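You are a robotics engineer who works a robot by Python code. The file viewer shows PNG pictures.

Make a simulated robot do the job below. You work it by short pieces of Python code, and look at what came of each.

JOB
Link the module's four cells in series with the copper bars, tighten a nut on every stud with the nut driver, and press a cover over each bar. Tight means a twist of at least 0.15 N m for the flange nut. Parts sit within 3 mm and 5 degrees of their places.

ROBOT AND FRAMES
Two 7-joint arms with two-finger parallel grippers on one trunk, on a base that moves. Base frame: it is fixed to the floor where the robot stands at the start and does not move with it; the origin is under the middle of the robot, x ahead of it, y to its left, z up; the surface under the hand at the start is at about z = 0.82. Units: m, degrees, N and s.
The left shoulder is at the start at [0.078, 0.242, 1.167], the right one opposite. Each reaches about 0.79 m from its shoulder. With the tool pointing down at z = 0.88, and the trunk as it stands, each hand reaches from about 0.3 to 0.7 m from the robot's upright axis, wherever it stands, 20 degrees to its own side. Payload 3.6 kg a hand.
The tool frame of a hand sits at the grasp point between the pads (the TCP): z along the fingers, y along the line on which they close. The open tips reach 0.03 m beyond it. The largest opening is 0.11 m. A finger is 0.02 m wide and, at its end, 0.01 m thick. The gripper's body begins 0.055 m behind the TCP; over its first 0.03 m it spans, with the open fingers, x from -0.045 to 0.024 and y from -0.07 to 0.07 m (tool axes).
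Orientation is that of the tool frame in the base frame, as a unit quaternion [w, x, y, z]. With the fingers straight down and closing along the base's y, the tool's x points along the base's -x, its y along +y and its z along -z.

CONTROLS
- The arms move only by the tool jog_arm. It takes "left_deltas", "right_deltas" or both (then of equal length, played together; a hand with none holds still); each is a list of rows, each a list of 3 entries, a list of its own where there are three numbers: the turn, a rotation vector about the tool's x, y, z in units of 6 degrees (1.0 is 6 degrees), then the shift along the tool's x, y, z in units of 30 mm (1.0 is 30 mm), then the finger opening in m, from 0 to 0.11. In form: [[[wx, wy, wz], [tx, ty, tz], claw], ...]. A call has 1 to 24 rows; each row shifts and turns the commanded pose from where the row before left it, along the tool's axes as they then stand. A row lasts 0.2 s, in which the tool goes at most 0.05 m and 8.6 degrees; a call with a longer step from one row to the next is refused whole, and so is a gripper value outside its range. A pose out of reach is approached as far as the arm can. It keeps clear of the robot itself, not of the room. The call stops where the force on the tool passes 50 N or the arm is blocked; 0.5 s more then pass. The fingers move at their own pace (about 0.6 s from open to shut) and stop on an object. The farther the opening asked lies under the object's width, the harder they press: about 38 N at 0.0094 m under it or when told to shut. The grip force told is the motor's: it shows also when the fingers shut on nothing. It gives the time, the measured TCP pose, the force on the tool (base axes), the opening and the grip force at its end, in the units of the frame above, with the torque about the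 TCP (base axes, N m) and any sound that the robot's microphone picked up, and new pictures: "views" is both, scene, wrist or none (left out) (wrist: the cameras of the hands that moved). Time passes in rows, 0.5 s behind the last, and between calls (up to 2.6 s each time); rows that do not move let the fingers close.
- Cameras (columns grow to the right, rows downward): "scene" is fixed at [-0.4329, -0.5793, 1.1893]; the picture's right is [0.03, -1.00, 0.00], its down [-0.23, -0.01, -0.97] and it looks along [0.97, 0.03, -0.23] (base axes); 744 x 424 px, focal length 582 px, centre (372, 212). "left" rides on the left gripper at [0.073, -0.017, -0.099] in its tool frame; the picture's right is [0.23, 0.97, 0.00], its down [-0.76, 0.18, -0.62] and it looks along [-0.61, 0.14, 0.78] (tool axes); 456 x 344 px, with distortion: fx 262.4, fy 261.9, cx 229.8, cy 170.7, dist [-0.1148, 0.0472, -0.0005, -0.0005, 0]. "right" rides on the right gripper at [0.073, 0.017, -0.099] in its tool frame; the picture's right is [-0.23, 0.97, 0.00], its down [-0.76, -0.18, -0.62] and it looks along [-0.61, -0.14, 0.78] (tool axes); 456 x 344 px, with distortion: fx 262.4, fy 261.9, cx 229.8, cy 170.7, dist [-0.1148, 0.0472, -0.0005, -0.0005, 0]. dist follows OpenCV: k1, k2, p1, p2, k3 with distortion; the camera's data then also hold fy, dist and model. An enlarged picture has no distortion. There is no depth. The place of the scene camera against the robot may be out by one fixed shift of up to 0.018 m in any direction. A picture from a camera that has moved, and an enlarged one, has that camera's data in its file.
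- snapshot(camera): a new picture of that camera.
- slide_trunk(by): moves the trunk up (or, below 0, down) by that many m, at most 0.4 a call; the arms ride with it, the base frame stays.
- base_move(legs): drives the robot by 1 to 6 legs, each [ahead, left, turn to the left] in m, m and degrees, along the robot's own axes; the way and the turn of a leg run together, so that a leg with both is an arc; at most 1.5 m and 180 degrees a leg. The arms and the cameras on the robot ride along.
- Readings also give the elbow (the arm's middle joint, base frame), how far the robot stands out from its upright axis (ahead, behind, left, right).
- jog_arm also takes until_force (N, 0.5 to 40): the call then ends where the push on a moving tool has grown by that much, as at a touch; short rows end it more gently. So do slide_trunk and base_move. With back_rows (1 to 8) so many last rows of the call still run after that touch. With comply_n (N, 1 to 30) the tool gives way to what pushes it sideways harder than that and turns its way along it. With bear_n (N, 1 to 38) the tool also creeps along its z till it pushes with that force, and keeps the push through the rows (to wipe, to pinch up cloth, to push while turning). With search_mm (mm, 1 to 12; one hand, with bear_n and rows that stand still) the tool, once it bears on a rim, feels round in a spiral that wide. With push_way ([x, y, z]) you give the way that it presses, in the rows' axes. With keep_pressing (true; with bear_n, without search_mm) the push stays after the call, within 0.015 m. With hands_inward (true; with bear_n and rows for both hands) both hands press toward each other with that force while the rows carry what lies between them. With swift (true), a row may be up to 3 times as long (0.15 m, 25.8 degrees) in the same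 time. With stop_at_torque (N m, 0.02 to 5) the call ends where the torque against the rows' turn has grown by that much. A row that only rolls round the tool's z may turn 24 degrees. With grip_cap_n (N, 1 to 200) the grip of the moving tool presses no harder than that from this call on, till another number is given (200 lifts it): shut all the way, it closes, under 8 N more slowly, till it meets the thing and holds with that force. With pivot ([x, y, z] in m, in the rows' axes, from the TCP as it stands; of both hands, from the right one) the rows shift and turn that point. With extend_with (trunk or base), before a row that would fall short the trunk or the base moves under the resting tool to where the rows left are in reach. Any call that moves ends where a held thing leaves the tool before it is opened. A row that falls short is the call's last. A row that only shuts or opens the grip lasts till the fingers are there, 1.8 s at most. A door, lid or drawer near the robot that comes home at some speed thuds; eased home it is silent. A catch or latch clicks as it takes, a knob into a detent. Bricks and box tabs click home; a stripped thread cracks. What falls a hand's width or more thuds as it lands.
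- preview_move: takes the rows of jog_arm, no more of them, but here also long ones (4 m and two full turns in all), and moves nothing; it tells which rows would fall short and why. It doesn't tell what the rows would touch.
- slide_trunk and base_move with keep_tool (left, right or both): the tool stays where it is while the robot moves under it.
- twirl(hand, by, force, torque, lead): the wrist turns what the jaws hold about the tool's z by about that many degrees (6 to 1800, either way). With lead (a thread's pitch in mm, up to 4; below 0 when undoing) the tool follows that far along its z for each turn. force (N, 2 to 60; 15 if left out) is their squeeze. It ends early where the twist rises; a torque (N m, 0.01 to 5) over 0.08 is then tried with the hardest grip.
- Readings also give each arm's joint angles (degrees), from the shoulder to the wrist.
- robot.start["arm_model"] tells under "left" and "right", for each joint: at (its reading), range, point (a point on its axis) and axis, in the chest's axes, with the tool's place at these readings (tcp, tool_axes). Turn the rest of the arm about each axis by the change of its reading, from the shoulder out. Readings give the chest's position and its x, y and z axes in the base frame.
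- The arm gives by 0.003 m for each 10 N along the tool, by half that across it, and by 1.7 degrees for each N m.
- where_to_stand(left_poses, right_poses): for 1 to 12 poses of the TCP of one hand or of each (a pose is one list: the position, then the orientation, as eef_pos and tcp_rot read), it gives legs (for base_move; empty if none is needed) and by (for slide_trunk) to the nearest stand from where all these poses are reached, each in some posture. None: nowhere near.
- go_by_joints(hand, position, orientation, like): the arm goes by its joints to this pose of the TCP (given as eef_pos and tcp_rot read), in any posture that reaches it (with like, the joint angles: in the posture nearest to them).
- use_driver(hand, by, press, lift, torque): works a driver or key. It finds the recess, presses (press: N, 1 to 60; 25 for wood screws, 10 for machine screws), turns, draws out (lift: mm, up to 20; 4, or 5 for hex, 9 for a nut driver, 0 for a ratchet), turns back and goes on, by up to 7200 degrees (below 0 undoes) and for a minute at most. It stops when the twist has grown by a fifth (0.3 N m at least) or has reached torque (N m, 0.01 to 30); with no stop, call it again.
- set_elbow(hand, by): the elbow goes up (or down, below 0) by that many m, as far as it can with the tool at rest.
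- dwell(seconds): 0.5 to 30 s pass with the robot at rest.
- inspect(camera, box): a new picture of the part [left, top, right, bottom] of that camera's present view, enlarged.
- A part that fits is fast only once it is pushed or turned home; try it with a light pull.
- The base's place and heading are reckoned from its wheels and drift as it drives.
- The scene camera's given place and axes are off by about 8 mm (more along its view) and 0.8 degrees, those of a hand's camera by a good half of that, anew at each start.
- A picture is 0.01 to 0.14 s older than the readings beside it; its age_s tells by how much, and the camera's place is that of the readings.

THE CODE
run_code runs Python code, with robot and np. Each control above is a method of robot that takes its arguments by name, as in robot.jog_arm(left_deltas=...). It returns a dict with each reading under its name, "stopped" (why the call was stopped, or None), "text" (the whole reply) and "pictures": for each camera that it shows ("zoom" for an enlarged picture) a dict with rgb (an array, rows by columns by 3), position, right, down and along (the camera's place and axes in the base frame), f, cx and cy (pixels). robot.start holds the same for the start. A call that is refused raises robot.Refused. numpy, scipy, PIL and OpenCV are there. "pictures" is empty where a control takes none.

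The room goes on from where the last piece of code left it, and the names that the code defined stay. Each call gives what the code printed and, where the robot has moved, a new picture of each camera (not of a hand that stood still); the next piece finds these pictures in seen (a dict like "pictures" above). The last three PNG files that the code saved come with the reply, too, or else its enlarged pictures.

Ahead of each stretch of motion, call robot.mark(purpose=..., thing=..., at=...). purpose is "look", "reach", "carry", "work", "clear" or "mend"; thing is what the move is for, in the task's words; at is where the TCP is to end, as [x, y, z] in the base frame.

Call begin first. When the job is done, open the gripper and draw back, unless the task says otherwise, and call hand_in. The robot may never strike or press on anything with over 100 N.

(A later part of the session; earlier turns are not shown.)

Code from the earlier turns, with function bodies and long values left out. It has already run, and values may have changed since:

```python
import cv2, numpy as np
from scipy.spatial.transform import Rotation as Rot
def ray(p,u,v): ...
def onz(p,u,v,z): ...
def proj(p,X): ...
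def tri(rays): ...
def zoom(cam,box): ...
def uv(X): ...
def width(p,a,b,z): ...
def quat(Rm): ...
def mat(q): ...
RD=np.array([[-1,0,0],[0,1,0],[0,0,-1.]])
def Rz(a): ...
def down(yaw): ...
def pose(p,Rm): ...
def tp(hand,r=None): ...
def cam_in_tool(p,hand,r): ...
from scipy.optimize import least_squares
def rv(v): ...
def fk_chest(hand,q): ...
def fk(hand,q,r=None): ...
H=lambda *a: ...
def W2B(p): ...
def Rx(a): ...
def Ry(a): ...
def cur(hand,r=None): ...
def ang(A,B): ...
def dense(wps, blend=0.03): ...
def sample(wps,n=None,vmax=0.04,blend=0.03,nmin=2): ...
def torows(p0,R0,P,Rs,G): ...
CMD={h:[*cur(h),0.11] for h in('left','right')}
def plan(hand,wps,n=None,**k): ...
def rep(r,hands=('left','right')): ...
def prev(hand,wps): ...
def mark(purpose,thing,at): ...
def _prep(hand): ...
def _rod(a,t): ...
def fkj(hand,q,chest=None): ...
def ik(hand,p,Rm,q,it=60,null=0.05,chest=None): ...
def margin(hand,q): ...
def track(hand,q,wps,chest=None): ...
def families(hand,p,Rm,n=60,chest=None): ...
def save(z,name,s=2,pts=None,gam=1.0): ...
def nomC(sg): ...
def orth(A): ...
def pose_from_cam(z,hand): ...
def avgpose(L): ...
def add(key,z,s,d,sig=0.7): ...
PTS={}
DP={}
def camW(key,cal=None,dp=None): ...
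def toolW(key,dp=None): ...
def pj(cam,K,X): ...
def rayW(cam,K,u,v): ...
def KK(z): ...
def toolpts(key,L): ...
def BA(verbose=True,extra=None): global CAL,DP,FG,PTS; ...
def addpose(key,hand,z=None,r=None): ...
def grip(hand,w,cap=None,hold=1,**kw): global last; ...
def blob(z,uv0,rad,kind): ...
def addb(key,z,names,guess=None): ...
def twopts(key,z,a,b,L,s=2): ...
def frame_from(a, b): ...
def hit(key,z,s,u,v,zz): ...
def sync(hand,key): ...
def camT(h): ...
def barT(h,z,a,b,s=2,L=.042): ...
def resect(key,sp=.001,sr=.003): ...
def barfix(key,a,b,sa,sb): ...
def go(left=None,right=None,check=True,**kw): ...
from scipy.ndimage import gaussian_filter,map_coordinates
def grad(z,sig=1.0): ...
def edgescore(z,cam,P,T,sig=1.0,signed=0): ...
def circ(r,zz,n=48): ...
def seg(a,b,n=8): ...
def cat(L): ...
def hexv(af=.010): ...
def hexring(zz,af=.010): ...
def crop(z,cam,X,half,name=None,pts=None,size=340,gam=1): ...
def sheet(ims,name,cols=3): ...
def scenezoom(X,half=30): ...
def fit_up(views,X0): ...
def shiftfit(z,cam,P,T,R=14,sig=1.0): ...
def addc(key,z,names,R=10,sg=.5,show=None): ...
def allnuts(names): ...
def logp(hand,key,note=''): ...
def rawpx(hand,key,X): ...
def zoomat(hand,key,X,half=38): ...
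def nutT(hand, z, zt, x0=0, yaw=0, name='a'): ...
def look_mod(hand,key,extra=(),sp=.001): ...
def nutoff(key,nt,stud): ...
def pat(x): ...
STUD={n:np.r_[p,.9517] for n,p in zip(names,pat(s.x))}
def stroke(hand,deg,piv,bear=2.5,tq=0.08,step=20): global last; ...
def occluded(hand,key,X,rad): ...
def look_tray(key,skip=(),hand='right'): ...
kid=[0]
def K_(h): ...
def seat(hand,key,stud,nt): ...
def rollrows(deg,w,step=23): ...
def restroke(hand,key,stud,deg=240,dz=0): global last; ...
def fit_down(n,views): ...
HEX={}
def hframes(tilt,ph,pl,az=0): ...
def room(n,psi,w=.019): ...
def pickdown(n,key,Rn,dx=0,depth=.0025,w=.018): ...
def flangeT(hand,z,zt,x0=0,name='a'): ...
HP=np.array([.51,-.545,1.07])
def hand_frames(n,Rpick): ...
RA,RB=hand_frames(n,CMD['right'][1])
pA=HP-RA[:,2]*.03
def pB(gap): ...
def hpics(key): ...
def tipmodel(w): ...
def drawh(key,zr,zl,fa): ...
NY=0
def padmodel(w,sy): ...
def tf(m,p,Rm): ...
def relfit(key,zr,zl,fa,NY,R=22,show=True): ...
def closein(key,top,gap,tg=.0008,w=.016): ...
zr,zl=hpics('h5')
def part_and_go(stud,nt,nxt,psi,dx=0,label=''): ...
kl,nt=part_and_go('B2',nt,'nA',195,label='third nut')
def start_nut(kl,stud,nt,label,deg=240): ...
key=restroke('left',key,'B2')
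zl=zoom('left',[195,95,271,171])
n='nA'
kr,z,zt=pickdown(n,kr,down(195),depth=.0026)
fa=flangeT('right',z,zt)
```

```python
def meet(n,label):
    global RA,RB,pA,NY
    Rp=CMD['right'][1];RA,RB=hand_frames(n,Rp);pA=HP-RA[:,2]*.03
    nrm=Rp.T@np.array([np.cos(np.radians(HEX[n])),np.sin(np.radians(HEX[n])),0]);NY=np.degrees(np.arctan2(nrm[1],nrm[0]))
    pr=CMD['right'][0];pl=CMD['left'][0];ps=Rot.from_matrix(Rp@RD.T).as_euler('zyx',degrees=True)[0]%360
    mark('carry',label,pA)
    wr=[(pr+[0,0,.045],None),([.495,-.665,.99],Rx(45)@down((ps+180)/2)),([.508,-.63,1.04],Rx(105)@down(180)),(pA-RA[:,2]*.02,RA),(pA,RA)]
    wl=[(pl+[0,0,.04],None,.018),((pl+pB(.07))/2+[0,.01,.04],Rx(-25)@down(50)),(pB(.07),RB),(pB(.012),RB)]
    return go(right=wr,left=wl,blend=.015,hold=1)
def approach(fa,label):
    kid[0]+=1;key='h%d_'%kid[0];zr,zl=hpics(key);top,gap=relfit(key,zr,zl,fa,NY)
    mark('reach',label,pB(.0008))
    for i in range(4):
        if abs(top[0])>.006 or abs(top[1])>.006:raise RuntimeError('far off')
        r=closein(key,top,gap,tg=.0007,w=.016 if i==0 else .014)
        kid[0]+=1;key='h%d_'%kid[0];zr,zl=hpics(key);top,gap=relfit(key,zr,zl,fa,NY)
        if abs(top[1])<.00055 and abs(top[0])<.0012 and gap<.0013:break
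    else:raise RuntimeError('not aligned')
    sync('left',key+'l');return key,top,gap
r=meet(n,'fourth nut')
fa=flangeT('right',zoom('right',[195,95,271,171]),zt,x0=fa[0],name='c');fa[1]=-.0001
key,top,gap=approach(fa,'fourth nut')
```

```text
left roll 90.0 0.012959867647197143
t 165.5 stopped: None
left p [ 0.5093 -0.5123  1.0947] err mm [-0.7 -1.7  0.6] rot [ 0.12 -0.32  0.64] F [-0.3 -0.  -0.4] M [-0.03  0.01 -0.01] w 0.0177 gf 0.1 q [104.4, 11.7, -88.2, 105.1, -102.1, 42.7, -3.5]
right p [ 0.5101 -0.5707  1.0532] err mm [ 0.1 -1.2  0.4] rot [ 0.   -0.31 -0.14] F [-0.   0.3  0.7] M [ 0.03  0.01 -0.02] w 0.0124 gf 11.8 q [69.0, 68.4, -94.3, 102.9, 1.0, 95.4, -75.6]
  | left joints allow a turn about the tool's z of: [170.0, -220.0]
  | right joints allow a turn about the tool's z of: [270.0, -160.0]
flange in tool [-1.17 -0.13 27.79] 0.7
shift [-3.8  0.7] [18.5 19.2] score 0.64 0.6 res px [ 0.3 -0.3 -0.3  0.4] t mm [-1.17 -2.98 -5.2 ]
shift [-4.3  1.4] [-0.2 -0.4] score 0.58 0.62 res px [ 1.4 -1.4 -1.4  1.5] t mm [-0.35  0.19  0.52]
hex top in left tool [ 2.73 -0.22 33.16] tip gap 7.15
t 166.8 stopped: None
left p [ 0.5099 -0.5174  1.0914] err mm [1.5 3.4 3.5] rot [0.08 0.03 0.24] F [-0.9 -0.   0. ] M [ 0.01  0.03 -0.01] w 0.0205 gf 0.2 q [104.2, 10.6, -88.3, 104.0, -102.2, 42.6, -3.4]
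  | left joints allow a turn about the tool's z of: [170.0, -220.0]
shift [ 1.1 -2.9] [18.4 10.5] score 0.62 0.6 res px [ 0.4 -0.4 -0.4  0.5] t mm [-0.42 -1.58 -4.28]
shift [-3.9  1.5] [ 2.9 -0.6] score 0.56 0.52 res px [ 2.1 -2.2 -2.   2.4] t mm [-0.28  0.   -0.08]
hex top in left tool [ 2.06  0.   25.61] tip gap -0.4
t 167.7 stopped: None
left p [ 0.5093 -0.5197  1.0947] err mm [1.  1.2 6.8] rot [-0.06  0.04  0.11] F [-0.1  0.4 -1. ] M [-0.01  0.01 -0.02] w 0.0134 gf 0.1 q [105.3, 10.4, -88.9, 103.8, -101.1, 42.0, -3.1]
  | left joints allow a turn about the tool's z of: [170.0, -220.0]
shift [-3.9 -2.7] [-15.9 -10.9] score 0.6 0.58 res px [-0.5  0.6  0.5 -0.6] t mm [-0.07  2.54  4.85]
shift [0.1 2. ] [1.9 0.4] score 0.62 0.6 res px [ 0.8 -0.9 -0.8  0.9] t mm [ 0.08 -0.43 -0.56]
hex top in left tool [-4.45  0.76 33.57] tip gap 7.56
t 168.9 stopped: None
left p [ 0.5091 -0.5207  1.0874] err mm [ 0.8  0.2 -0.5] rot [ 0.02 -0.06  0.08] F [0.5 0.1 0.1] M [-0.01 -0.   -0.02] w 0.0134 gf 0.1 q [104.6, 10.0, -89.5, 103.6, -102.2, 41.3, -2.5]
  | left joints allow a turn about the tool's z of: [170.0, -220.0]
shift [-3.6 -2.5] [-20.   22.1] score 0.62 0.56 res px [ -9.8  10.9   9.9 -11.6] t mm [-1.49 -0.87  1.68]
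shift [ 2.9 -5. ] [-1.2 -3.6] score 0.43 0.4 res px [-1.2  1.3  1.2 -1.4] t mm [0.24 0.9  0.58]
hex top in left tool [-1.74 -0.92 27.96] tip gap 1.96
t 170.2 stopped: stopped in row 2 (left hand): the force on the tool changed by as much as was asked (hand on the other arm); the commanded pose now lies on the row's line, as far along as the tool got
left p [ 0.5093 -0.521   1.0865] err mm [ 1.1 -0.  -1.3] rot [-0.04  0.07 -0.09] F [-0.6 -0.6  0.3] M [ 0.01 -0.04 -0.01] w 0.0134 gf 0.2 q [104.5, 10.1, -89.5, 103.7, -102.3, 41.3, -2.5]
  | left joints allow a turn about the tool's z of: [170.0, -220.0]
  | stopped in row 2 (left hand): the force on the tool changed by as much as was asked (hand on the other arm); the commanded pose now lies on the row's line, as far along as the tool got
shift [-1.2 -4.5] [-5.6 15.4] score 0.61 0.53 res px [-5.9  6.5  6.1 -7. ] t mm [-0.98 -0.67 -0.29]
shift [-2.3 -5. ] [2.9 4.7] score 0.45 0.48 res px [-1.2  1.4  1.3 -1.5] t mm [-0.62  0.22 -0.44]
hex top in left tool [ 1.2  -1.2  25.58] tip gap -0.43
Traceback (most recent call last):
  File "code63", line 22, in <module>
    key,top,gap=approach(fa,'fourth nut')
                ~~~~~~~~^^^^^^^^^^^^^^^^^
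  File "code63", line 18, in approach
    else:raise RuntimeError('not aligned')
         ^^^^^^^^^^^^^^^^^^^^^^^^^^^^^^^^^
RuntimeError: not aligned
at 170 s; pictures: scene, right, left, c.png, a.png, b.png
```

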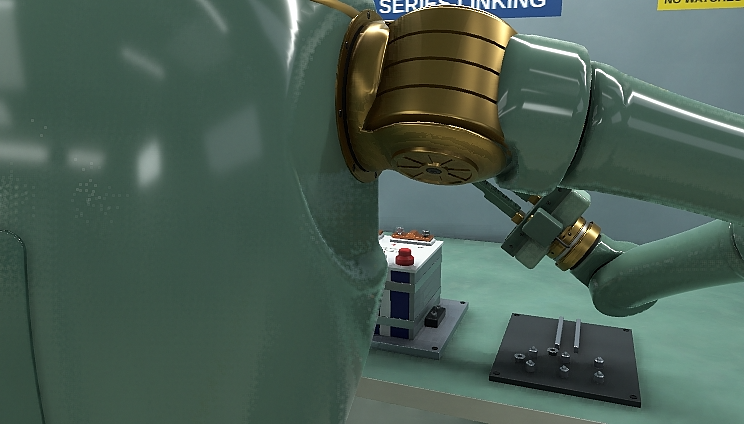

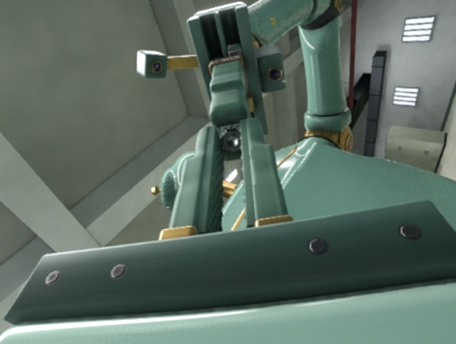

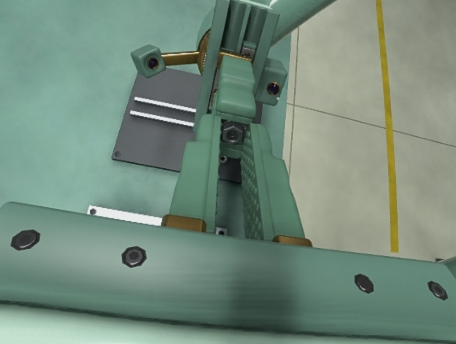

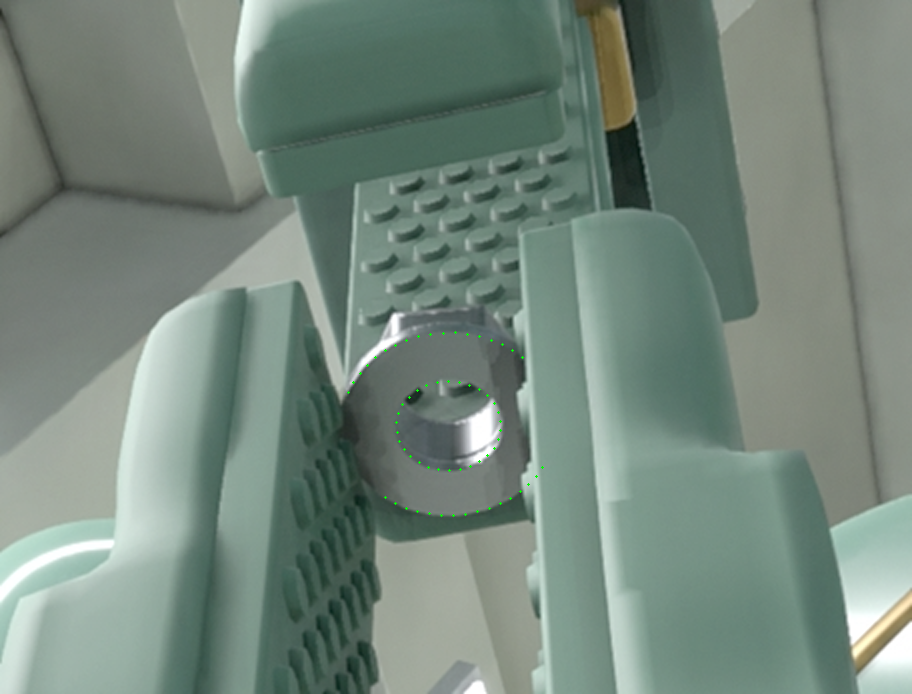

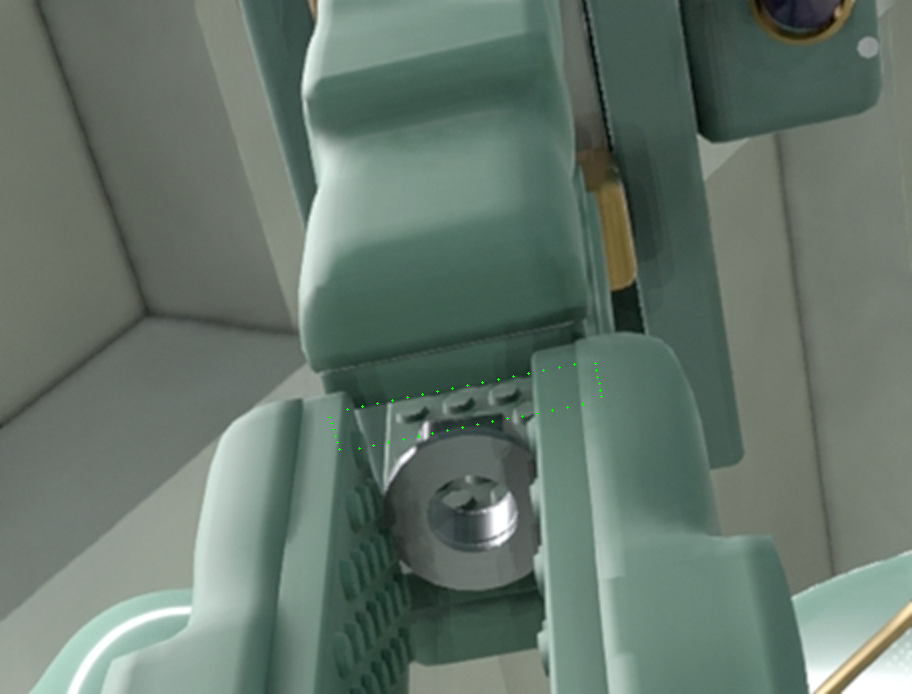

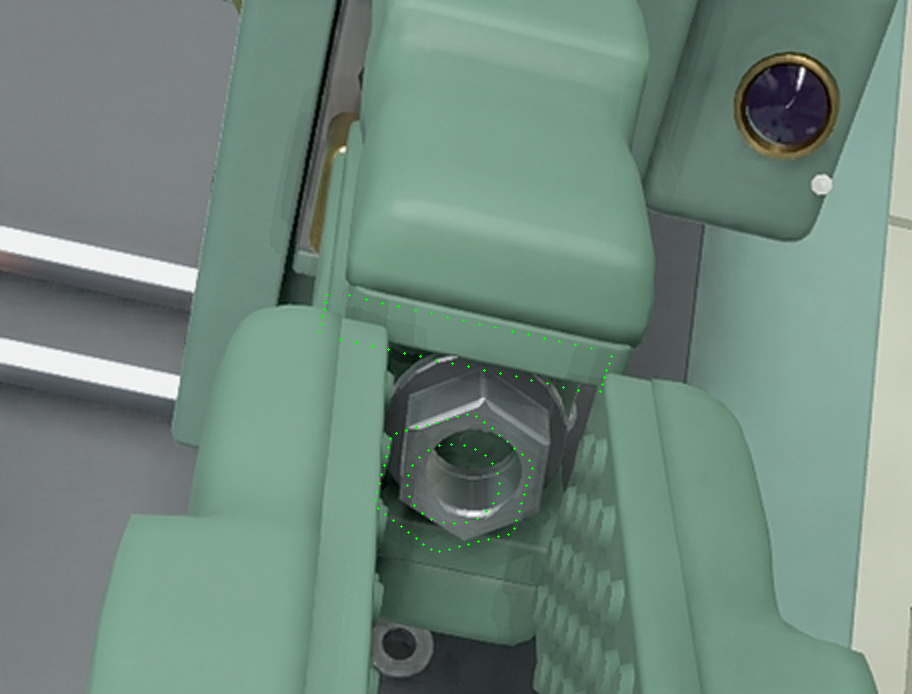

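```python
def ray_in(key_cam,key_tool,z,u,v):
    o,d=rayW(camW(key_cam),KK(z),(u+.5)/2,(v+.5)/2);p,Rm=toolW(key_tool);return Rm.T@(o-p),Rm.T@d
rs=[ray_in('h1r','h1l',zr,828,33),ray_in('h2r','h2l',zr,854,44),ray_in('h1l','h1r',zl,786,156),ray_in('h2l','h2r',zl,818,180)]
print(tri(rs),[x[0] for x in rs]);DOT=tri(rs)[0]
def dotpx(z,q,R=32):
    im=z['rgb'].astype(float);f=im[...,0]-1.0*np.abs(im[...,1]-im[...,0])
    s=gaussian_filter(f,2.5)-gaussian_filter(f,7)
    yy,xx=np.mgrid[0:f.shape[0],0:f.shape[1]];s[(xx-q[0])**2+(yy-q[1])**2>R*R]=-1e9
    v,u=np.unravel_index(np.argmax(s),s.shape);m=(xx-u)**2+(yy-v)**2<81
    w=np.clip(f-(f[m].max()+np.percentile(f[m],15))/2,0,None)*m>0
    return np.array([xx[w].mean()+.5,yy[w].mean()+.5]),s.max()
def hpics(key):
    zr=zoom('right',[185,75,275,165]);zl=zoom('left',[185,75,275,165]);addpose(key+'r','right',zr);addpose(key+'l','left',zl)
    zr['wide']=zoom('right',[230,40,320,130]);zl['wide']=zoom('left',[225,50,315,140]);return zr,zl
_relfit=relfit
def relfit(key,zr,zl,fa,NY):
    DP[key+'l']=np.zeros(6)
    pa,Ra=toolW(key+'r');pb,Rb=toolW(key+'l');ca=camW(key+'r');cb=camW(key+'l');wr,wl=zr['wide'],zl['wide']
    XA=pa+Ra@DOT;XB=pb+Rb@DOT
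    oA,sA=dotpx(wl,pj(cb,KK(wl),XA)[0]);oB,sB=dotpx(wr,pj(ca,KK(wr),XB)[0])
    f=lambda t:np.r_[pj((cb[0]+t,cb[1]),KK(wl),XA)[0]-oA,pj(ca,KK(wr),XB+t)[0]-oB]
    s=least_squares(f,np.zeros(3),x_scale=1e-3);print('dots',round(sA),round(sB),'res',s.fun.round(1),'t',(s.x*1000).round(2))
    DP[key+'l'][:3]=s.x
    return _relfit(key,zr,zl,fa,NY,R=7)
CMD['left'][:2]=cur('left')
zr,zl=hpics('h9');top,gap=relfit('h9',zr,zl,fa,NY)
```

```text
(array([-0.0372,  0.0011, -0.0248]), [0.006763213123301949, 0.006957890458399851, 0.007093766562856492, 0.006673517652832348]) [array([-0.0178, -0.0795,  0.1706]), array([-0.0157, -0.0777,  0.1607]), array([ 0.0142, -0.0729,  0.1649]), array([ 0.016 , -0.0713,  0.1548])]
dots 32 12 res [-17.   14.1  15.3 -15.6] t [-2.49  9.07  8.12]
shift [6.9 3. ] [5.9 6. ] score 0.47 0.44 res px [-1.   1.1  1.  -1.1] t mm [ 0.63 -2.02 -2.95]
shift [-1.7 -0.6] [-1.2  1.6] score 0.46 0.45 res px [-0.4  0.5  0.5 -0.5] t mm [-0.28  0.1   0.29]
hex top in left tool [ 0.51 -1.68 35.36] tip gap 9.35
at 170 s; pictures: a.png, b.png
```

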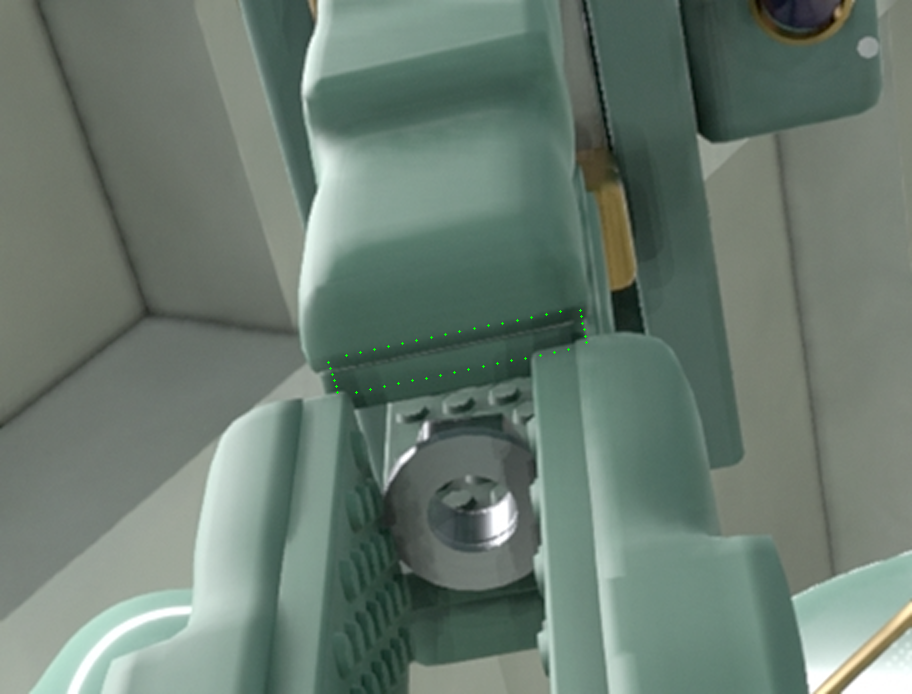

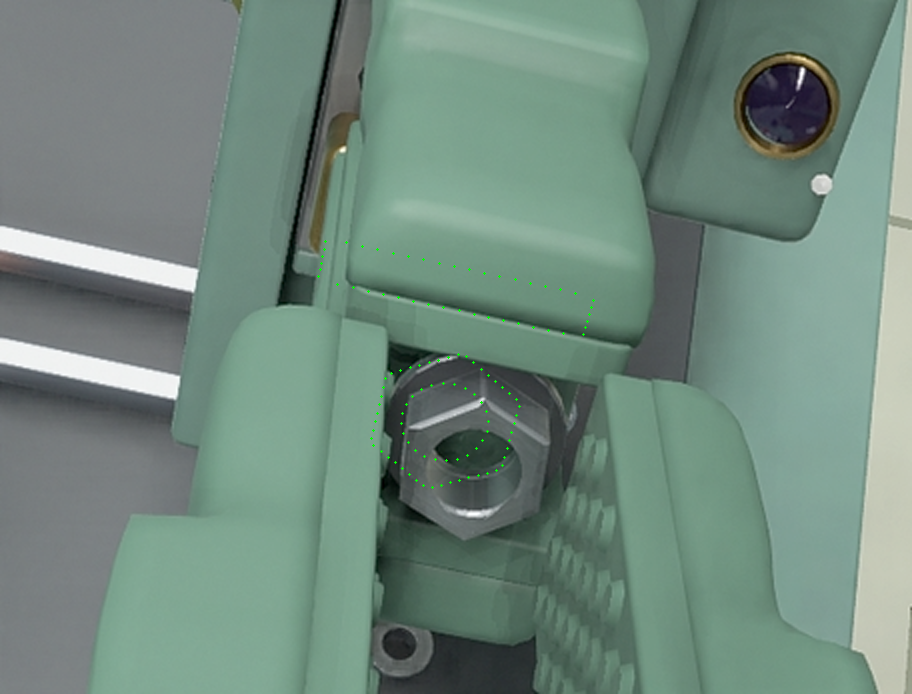

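```python
def atz(r_,zz): return r_[0]+r_[1]*(zz-r_[0][2])/r_[1][2]
for zz in(-.05,-.06,-.07,-.08):print(zz,[ (atz(x,zz)*1000).round(1) for x in rs])
DOTB=(atz(rs[0],-.065)+atz(rs[1],-.065))/2;DOTA=(atz(rs[2],-.065)+atz(rs[3],-.065))/2
def relfit(key,zr,zl,fa,NY):
    DP[key+'l']=np.zeros(6)
    pa,Ra=toolW(key+'r');pb,Rb=toolW(key+'l');ca=camW(key+'r');cb=camW(key+'l');wr,wl=zr['wide'],zl['wide']
    XA=pa+Ra@DOTA;XB=pb+Rb@DOTB
    oA,sA=dotpx(wl,pj(cb,KK(wl),XA)[0]);oB,sB=dotpx(wr,pj(ca,KK(wr),XB)[0])
    f=lambda t:np.r_[pj((cb[0]+t,cb[1]),KK(wl),XA)[0]-oA,pj(ca,KK(wr),XB+t)[0]-oB]
    s=least_squares(f,np.zeros(3),x_scale=1e-3);print('dots',round(sA),round(sB),'res',s.fun.round(1),'t',(s.x*1000).round(2))
    DP[key+'l'][:3]=s.x
    return _relfit(key,zr,zl,fa,NY,R=7)
fa=flangeT('right',zoom('right',[195,95,271,171]),zt,x0=fa[0],name='c');fa[1]=-.0001
top,gap=relfit('h9',zr,zl,fa,NY)
```

```text
-0.05 [array([-41.9,   3.8, -50. ]), array([-41.8,   3.7, -50. ]), array([-43. ,  19.5, -50. ]), array([-42.3,  18.9, -50. ])]
-0.06 [array([-43. ,   7.6, -60. ]), array([-43. ,   7.5, -60. ]), array([-45.7,  23.8, -60. ]), array([-45.2,  23.4, -60. ])]
-0.07 [array([-44.1,  11.4, -70. ]), array([-44.3,  11.4, -70. ]), array([-48.3,  28.1, -70. ]), array([-48. ,  27.8, -70. ])]
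-0.08 [array([-45.2,  15.2, -80. ]), array([-45.5,  15.3, -80. ]), array([-51. ,  32.4, -80. ]), array([-50.9,  32.2, -80. ])]
flange in tool [-1.13 -0.15 27.79] 0.74
dots 6 38 res [-8.   5.6  5.9 -6.8] t [-2.07  9.95  3.04]
shift [-2.6 -2.2] [5.8 0.1] score 0.37 0.47 res px [ 1.4 -1.5 -1.4  1.6] t mm [-0.33  0.19 -0.62]
shift [-1.2  1.3] [ 1.4 -1.6] score 0.37 0.47 res px [ 1.3 -1.4 -1.4  1.5] t mm [ 0.01  0.02 -0.  ]
hex top in left tool [ 4.74 -1.95 36.06] tip gap 10.06
at 170 s; pictures: c.png, a.png, b.png
```

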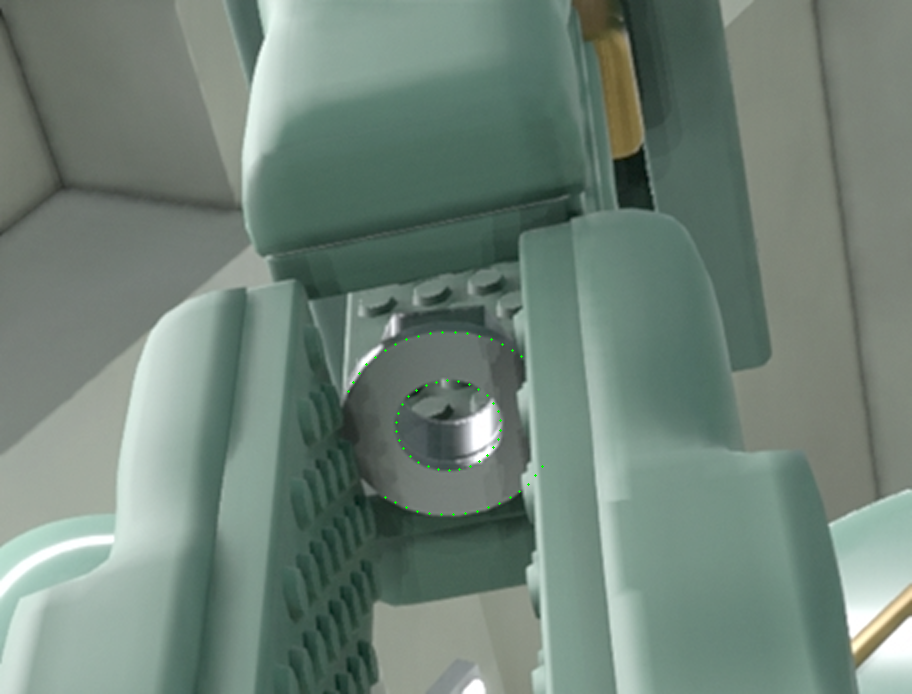

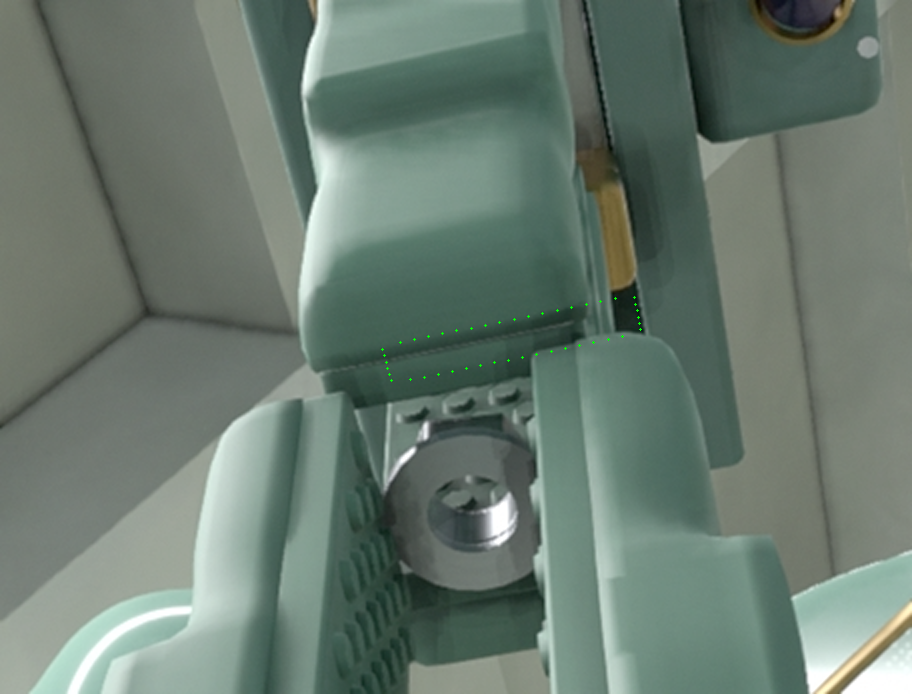

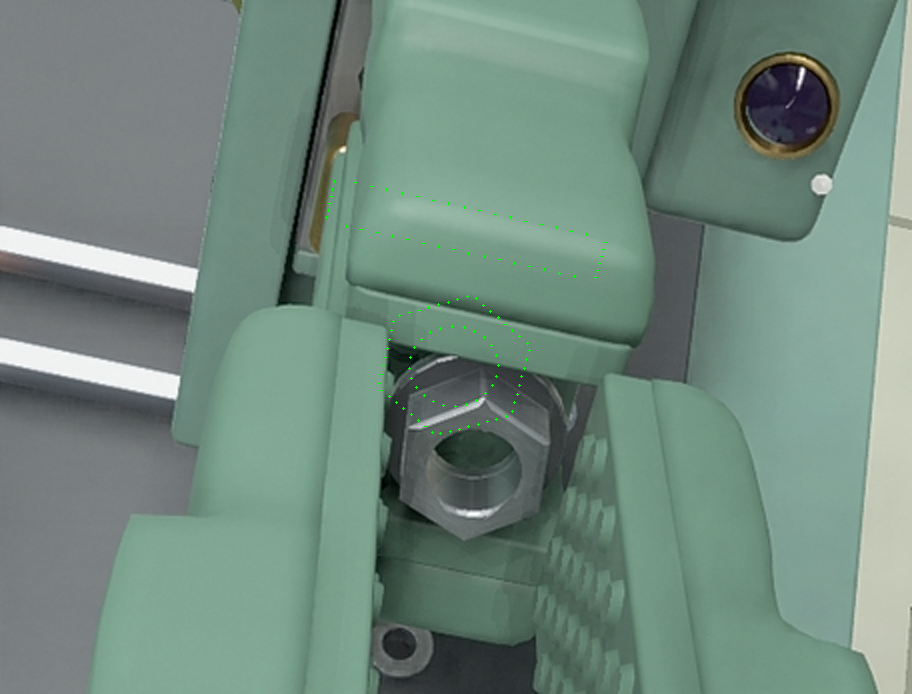

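```python
DP['h9l']=np.zeros(6)
pa,Ra=toolW('h9r');pb,Rb=toolW('h9l');ca=camW('h9r');cb=camW('h9l')
save(zr['wide'],'a',pts=pj(ca,KK(zr['wide']),pb+Rb@DOTB));save(zl['wide'],'b',pts=pj(cb,KK(zl['wide']),pa+Ra@DOTA))
print(KK(zl),KK(zr),pj(cb,KK(zl),pa+Ra@DOTA)*2,pj(ca,KK(zr),pb+Rb@DOTB)*2)
print(pa,pb,toolW('h2r')[0],toolW('h2l')[0])
```

```text
(990.8, 226.9, 368.4) (990.8, 226.9, 368.4) [[789.0983 318.4755]] [[867.0208  51.5437]]
[ 0.5101 -0.5707  1.0528] [ 0.5092 -0.5211  1.0867] [ 0.5103 -0.5688  1.0521] [ 0.5094 -0.5184  1.0875]
at 170 s; pictures: a.png, b.png
```

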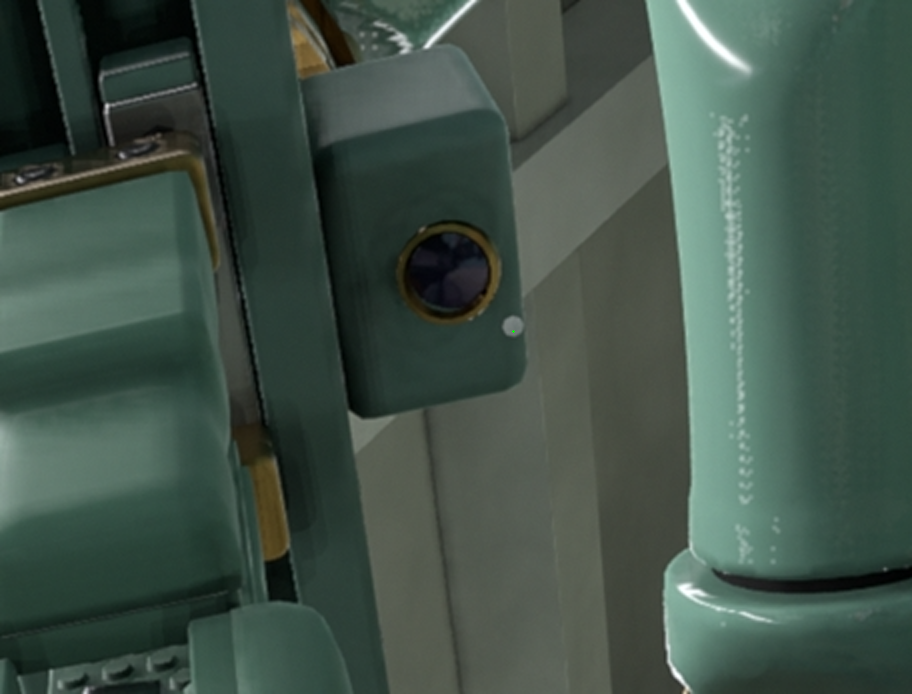

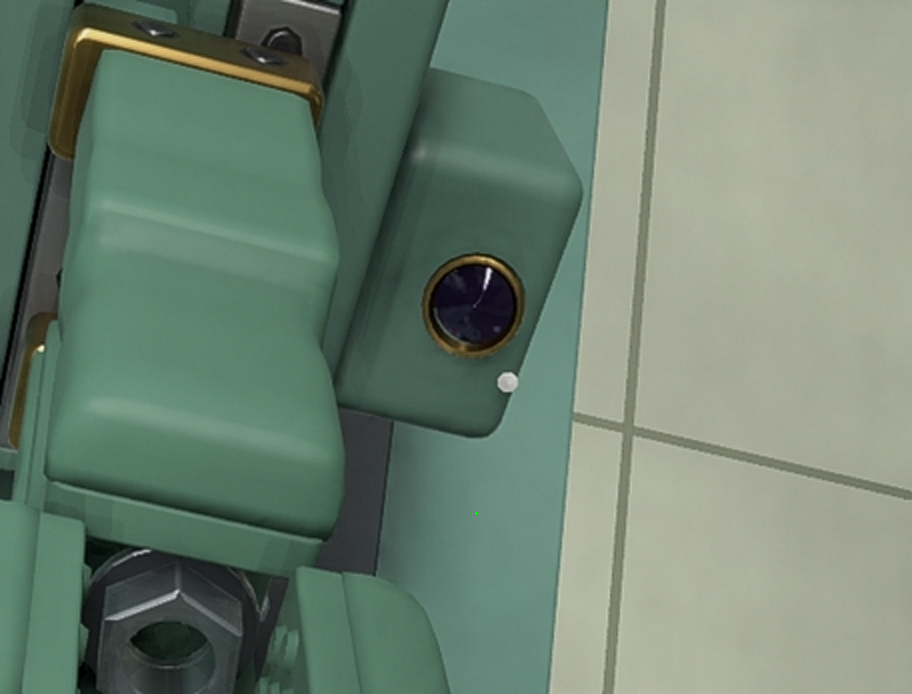

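```python
rs=[ray_in('h1r','h1l',zr,828,33),ray_in('h2r','h2l',zr,854,44),ray_in('h1l','h1r',zl,786,156),ray_in('h2l','h2r',zl,818,180)]
print(tri(rs));zz=tri(rs)[0][2]
DOTB=(atz(rs[0],zz)+atz(rs[1],zz))/2;DOTA=(atz(rs[2],zz)+atz(rs[3],zz))/2
top,gap=relfit('h9',zr,zl,fa,NY)
```

```text
(array([-0.0423,  0.0051, -0.0538]), [0.00018416424704055832, 5.3983436595919195e-05, 0.0002653135260878249, 5.571264687402736e-05])
dots 82 38 res [ 1.3 -1.1 -1.2  1.2] t [-0.04  0.67  0.34]
shift [-0.9 -1.2] [-0.9 -4.5] score 0.62 0.53 res px [ 0.8 -0.9 -0.9  1. ] t mm [0.06 0.73 0.82]
shift [-2.5 -0.3] [ 1.4 -1.4] score 0.61 0.54 res px [ 1.1 -1.2 -1.2  1.3] t mm [-0.19  0.31  0.23]
hex top in left tool [ 0.7   0.2  28.55] tip gap 2.54
at 170 s; pictures: a.png, b.png
```

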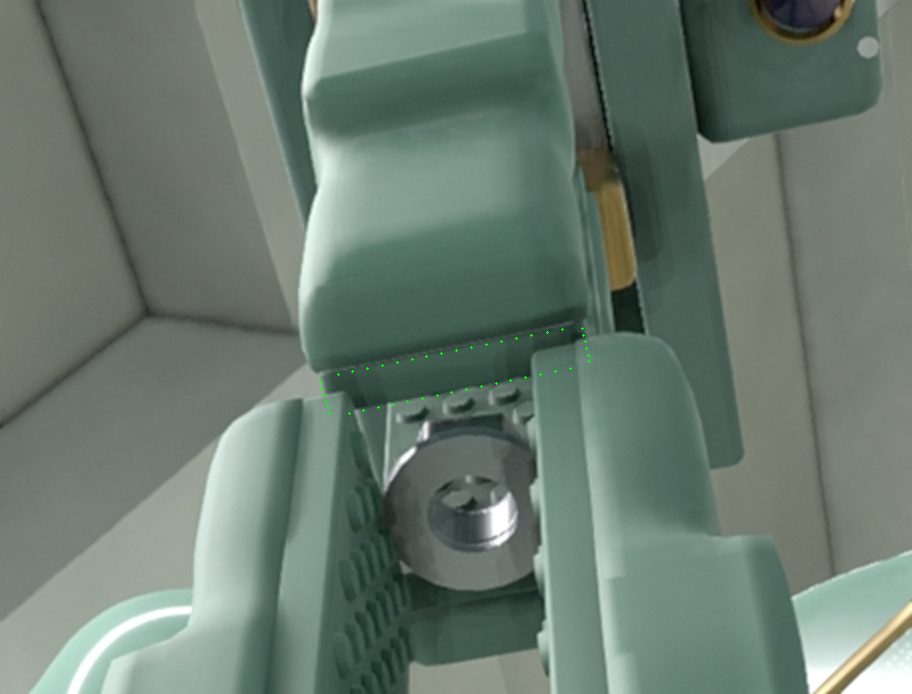

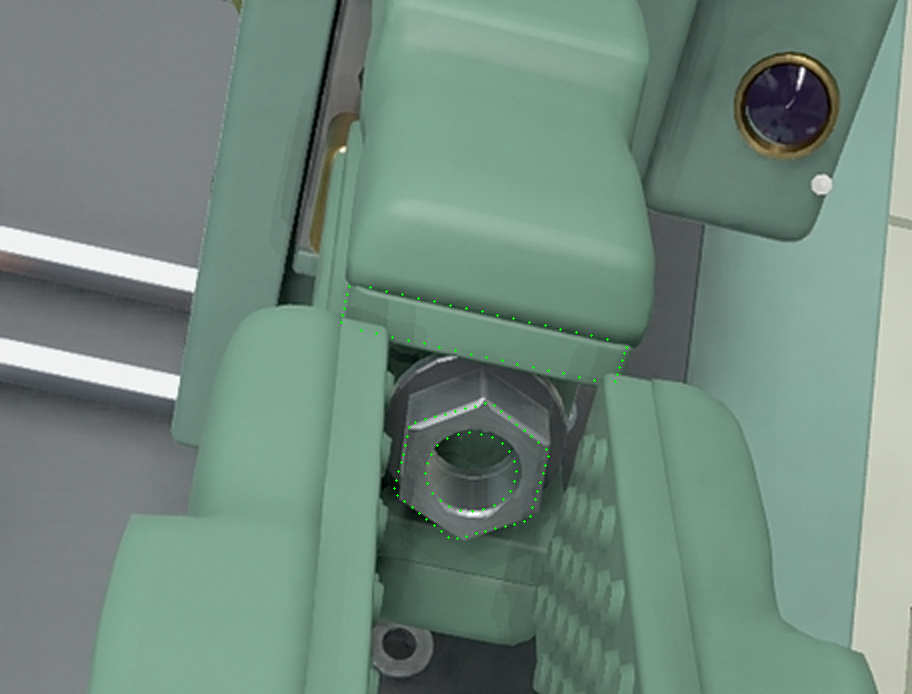

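```python
r=closein('h9',top,gap,tg=.0011,w=.014)
zr,zl=hpics('h10');top,gap=relfit('h10',zr,zl,fa,NY)
```

```text
t 171.2 stopped: stopped in row 2 (left hand): the force on the tool changed by as much as was asked (hand on the other arm); the commanded pose now lies on the row's line, as far along as the tool got
left p [ 0.5096 -0.522   1.0863] err mm [ 0.8 -1.  -1.5] rot [-0.02  0.02 -0.02] F [0.1 1.  1. ] M [-0.03 -0.01 -0.02] w 0.0133 gf 0.0 q [104.5, 9.8, -89.5, 103.5, -102.3, 41.3, -2.5]
  | left joints allow a turn about the tool's z of: [170.0, -220.0]
  | stopped in row 2 (left hand): the force on the tool changed by as much as was asked (hand on the other arm); the commanded pose now lies on the row's line, as far along as the tool got
dots 82 36 res [ 1.4 -1.1 -1.2  1.2] t [-0.24  0.47 -0.19]
shift [-7.8 -3. ] [-5.1 -4.7] score 0.62 0.56 res px [ 1.  -1.1 -1.   1.2] t mm [-0.71  1.64  2.5 ]
shift [2.8 0.8] [ 3.6 -1.9] score 0.65 0.56 res px [ 0.9 -1.  -0.9  1. ] t mm [ 0.41 -0.26 -0.81]
hex top in left tool [-0.05 -0.07 27.92] tip gap 1.91
at 171 s; pictures: scene, a.png, b.png
```

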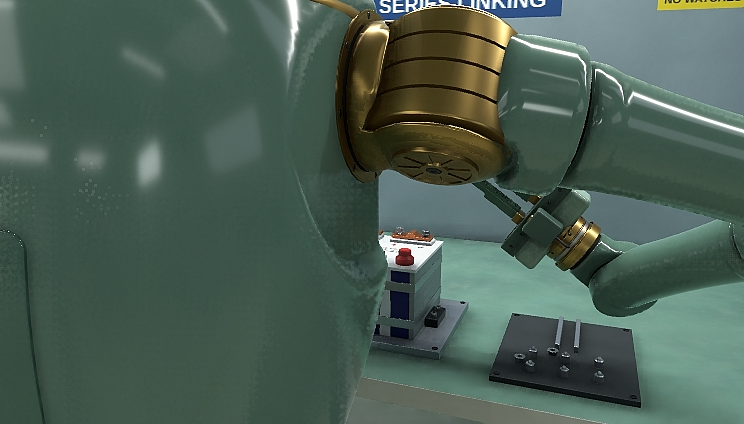

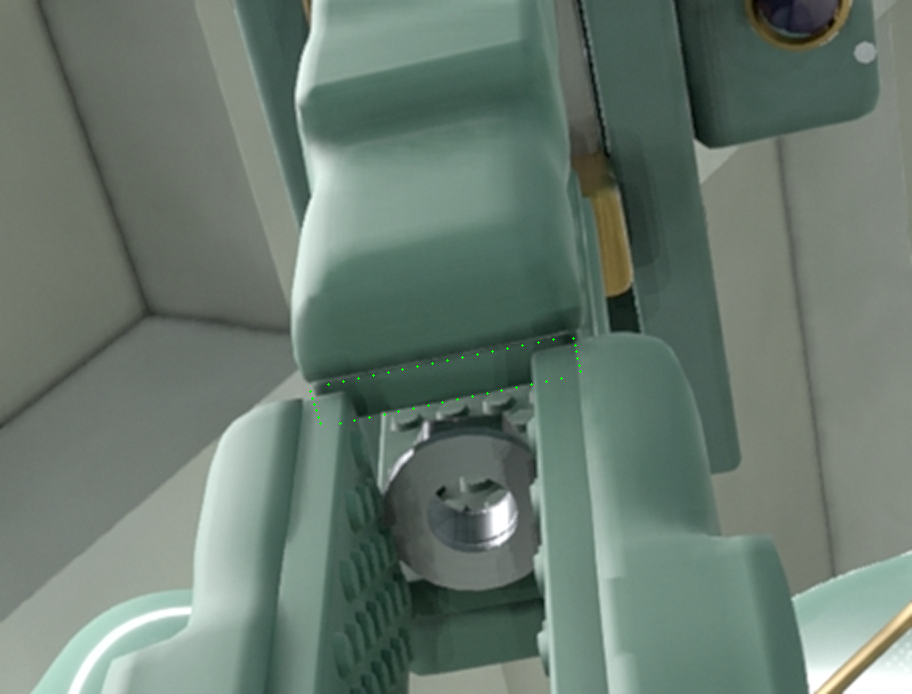

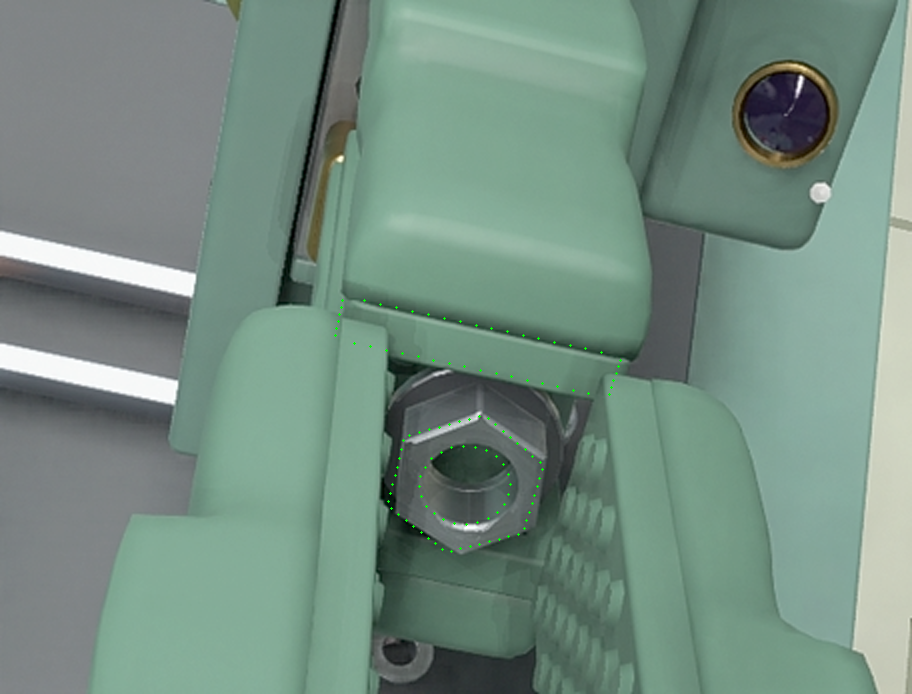

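```python
CMD['left'][:2]=avgpose([cur('left'),toolW('h10l')])
r=grip('left',0.0,cap=14);rep(r,['right'])
zr,zl=hpics('h11');save(zl,'c',gam=.75)
if .0085<r['left_grip_width']<.0108 and r['left_finger_force']>8:
    mark('clear','fourth nut',pA-RA[:,2]*.03)
    r=grip('right',0.019);rep(r,['left'])
    zr,zl=hpics('h12');save(zr,'a',gam=.75)
    zl2=zoom('left',[195,95,271,171]);nt=nutT('left',zl2,.027,name='b')
```

```text
t 172.0 stopped: None
left p [ 0.5098 -0.5218  1.0861] err mm [ 0.6 -0.7 -1.2] rot [-0.03  0.13 -0.09] F [-1.2  1.7  1.6] M [-0.01  0.04 -0.07] w 0.0096 gf 15.8 q [104.4, 9.9, -89.4, 103.4, -102.0, 41.3, -2.9]
  | left joints allow a turn about the tool's z of: [170.0, -220.0]
t 172.0 stopped: None
right p [ 0.5108 -0.572   1.0519] err mm [ 0.8 -2.4 -0.9] rot [ 0.02 -0.41 -0.09] F [ 2.1 -0.9 -1.5] M [-0.03 -0.02 -0.02] w 0.0124 gf 11.8 q [68.9, 68.4, -94.3, 102.7, 0.9, 95.6, -75.7]
  | left joints allow a turn about the tool's z of: [170.0, -220.0]
t 172.6 stopped: None
right p [ 0.5104 -0.5725  1.0515] err mm [ 0.4 -3.  -1.3] rot [ 0.   -0.31 -0.14] F [-0.8 -1.2  0.6] M [ 0.03  0.03 -0.02] w 0.0191 gf 0.0 q [68.8, 68.5, -94.3, 102.7, 0.8, 95.7, -75.7]
  | right joints allow a turn about the tool's z of: [270.0, -160.0]
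t 172.6 stopped: None
left p [ 0.5099 -0.5215  1.0854] err mm [ 0.7 -0.4 -1.9] rot [-0.01 -0.01 -0.02] F [ 0.2 -0.   1. ] M [-0.02  0.02  0.  ] w 0.0096 gf 15.9 q [104.4, 9.8, -89.5, 103.3, -102.1, 41.3, -2.8]
  | right joints allow a turn about the tool's z of: [270.0, -160.0]
nut top in tool [ 0.68 -0.29 27.  ] 0.65
at 173 s; pictures: scene, right, left, c.png, a.png, b.png
```

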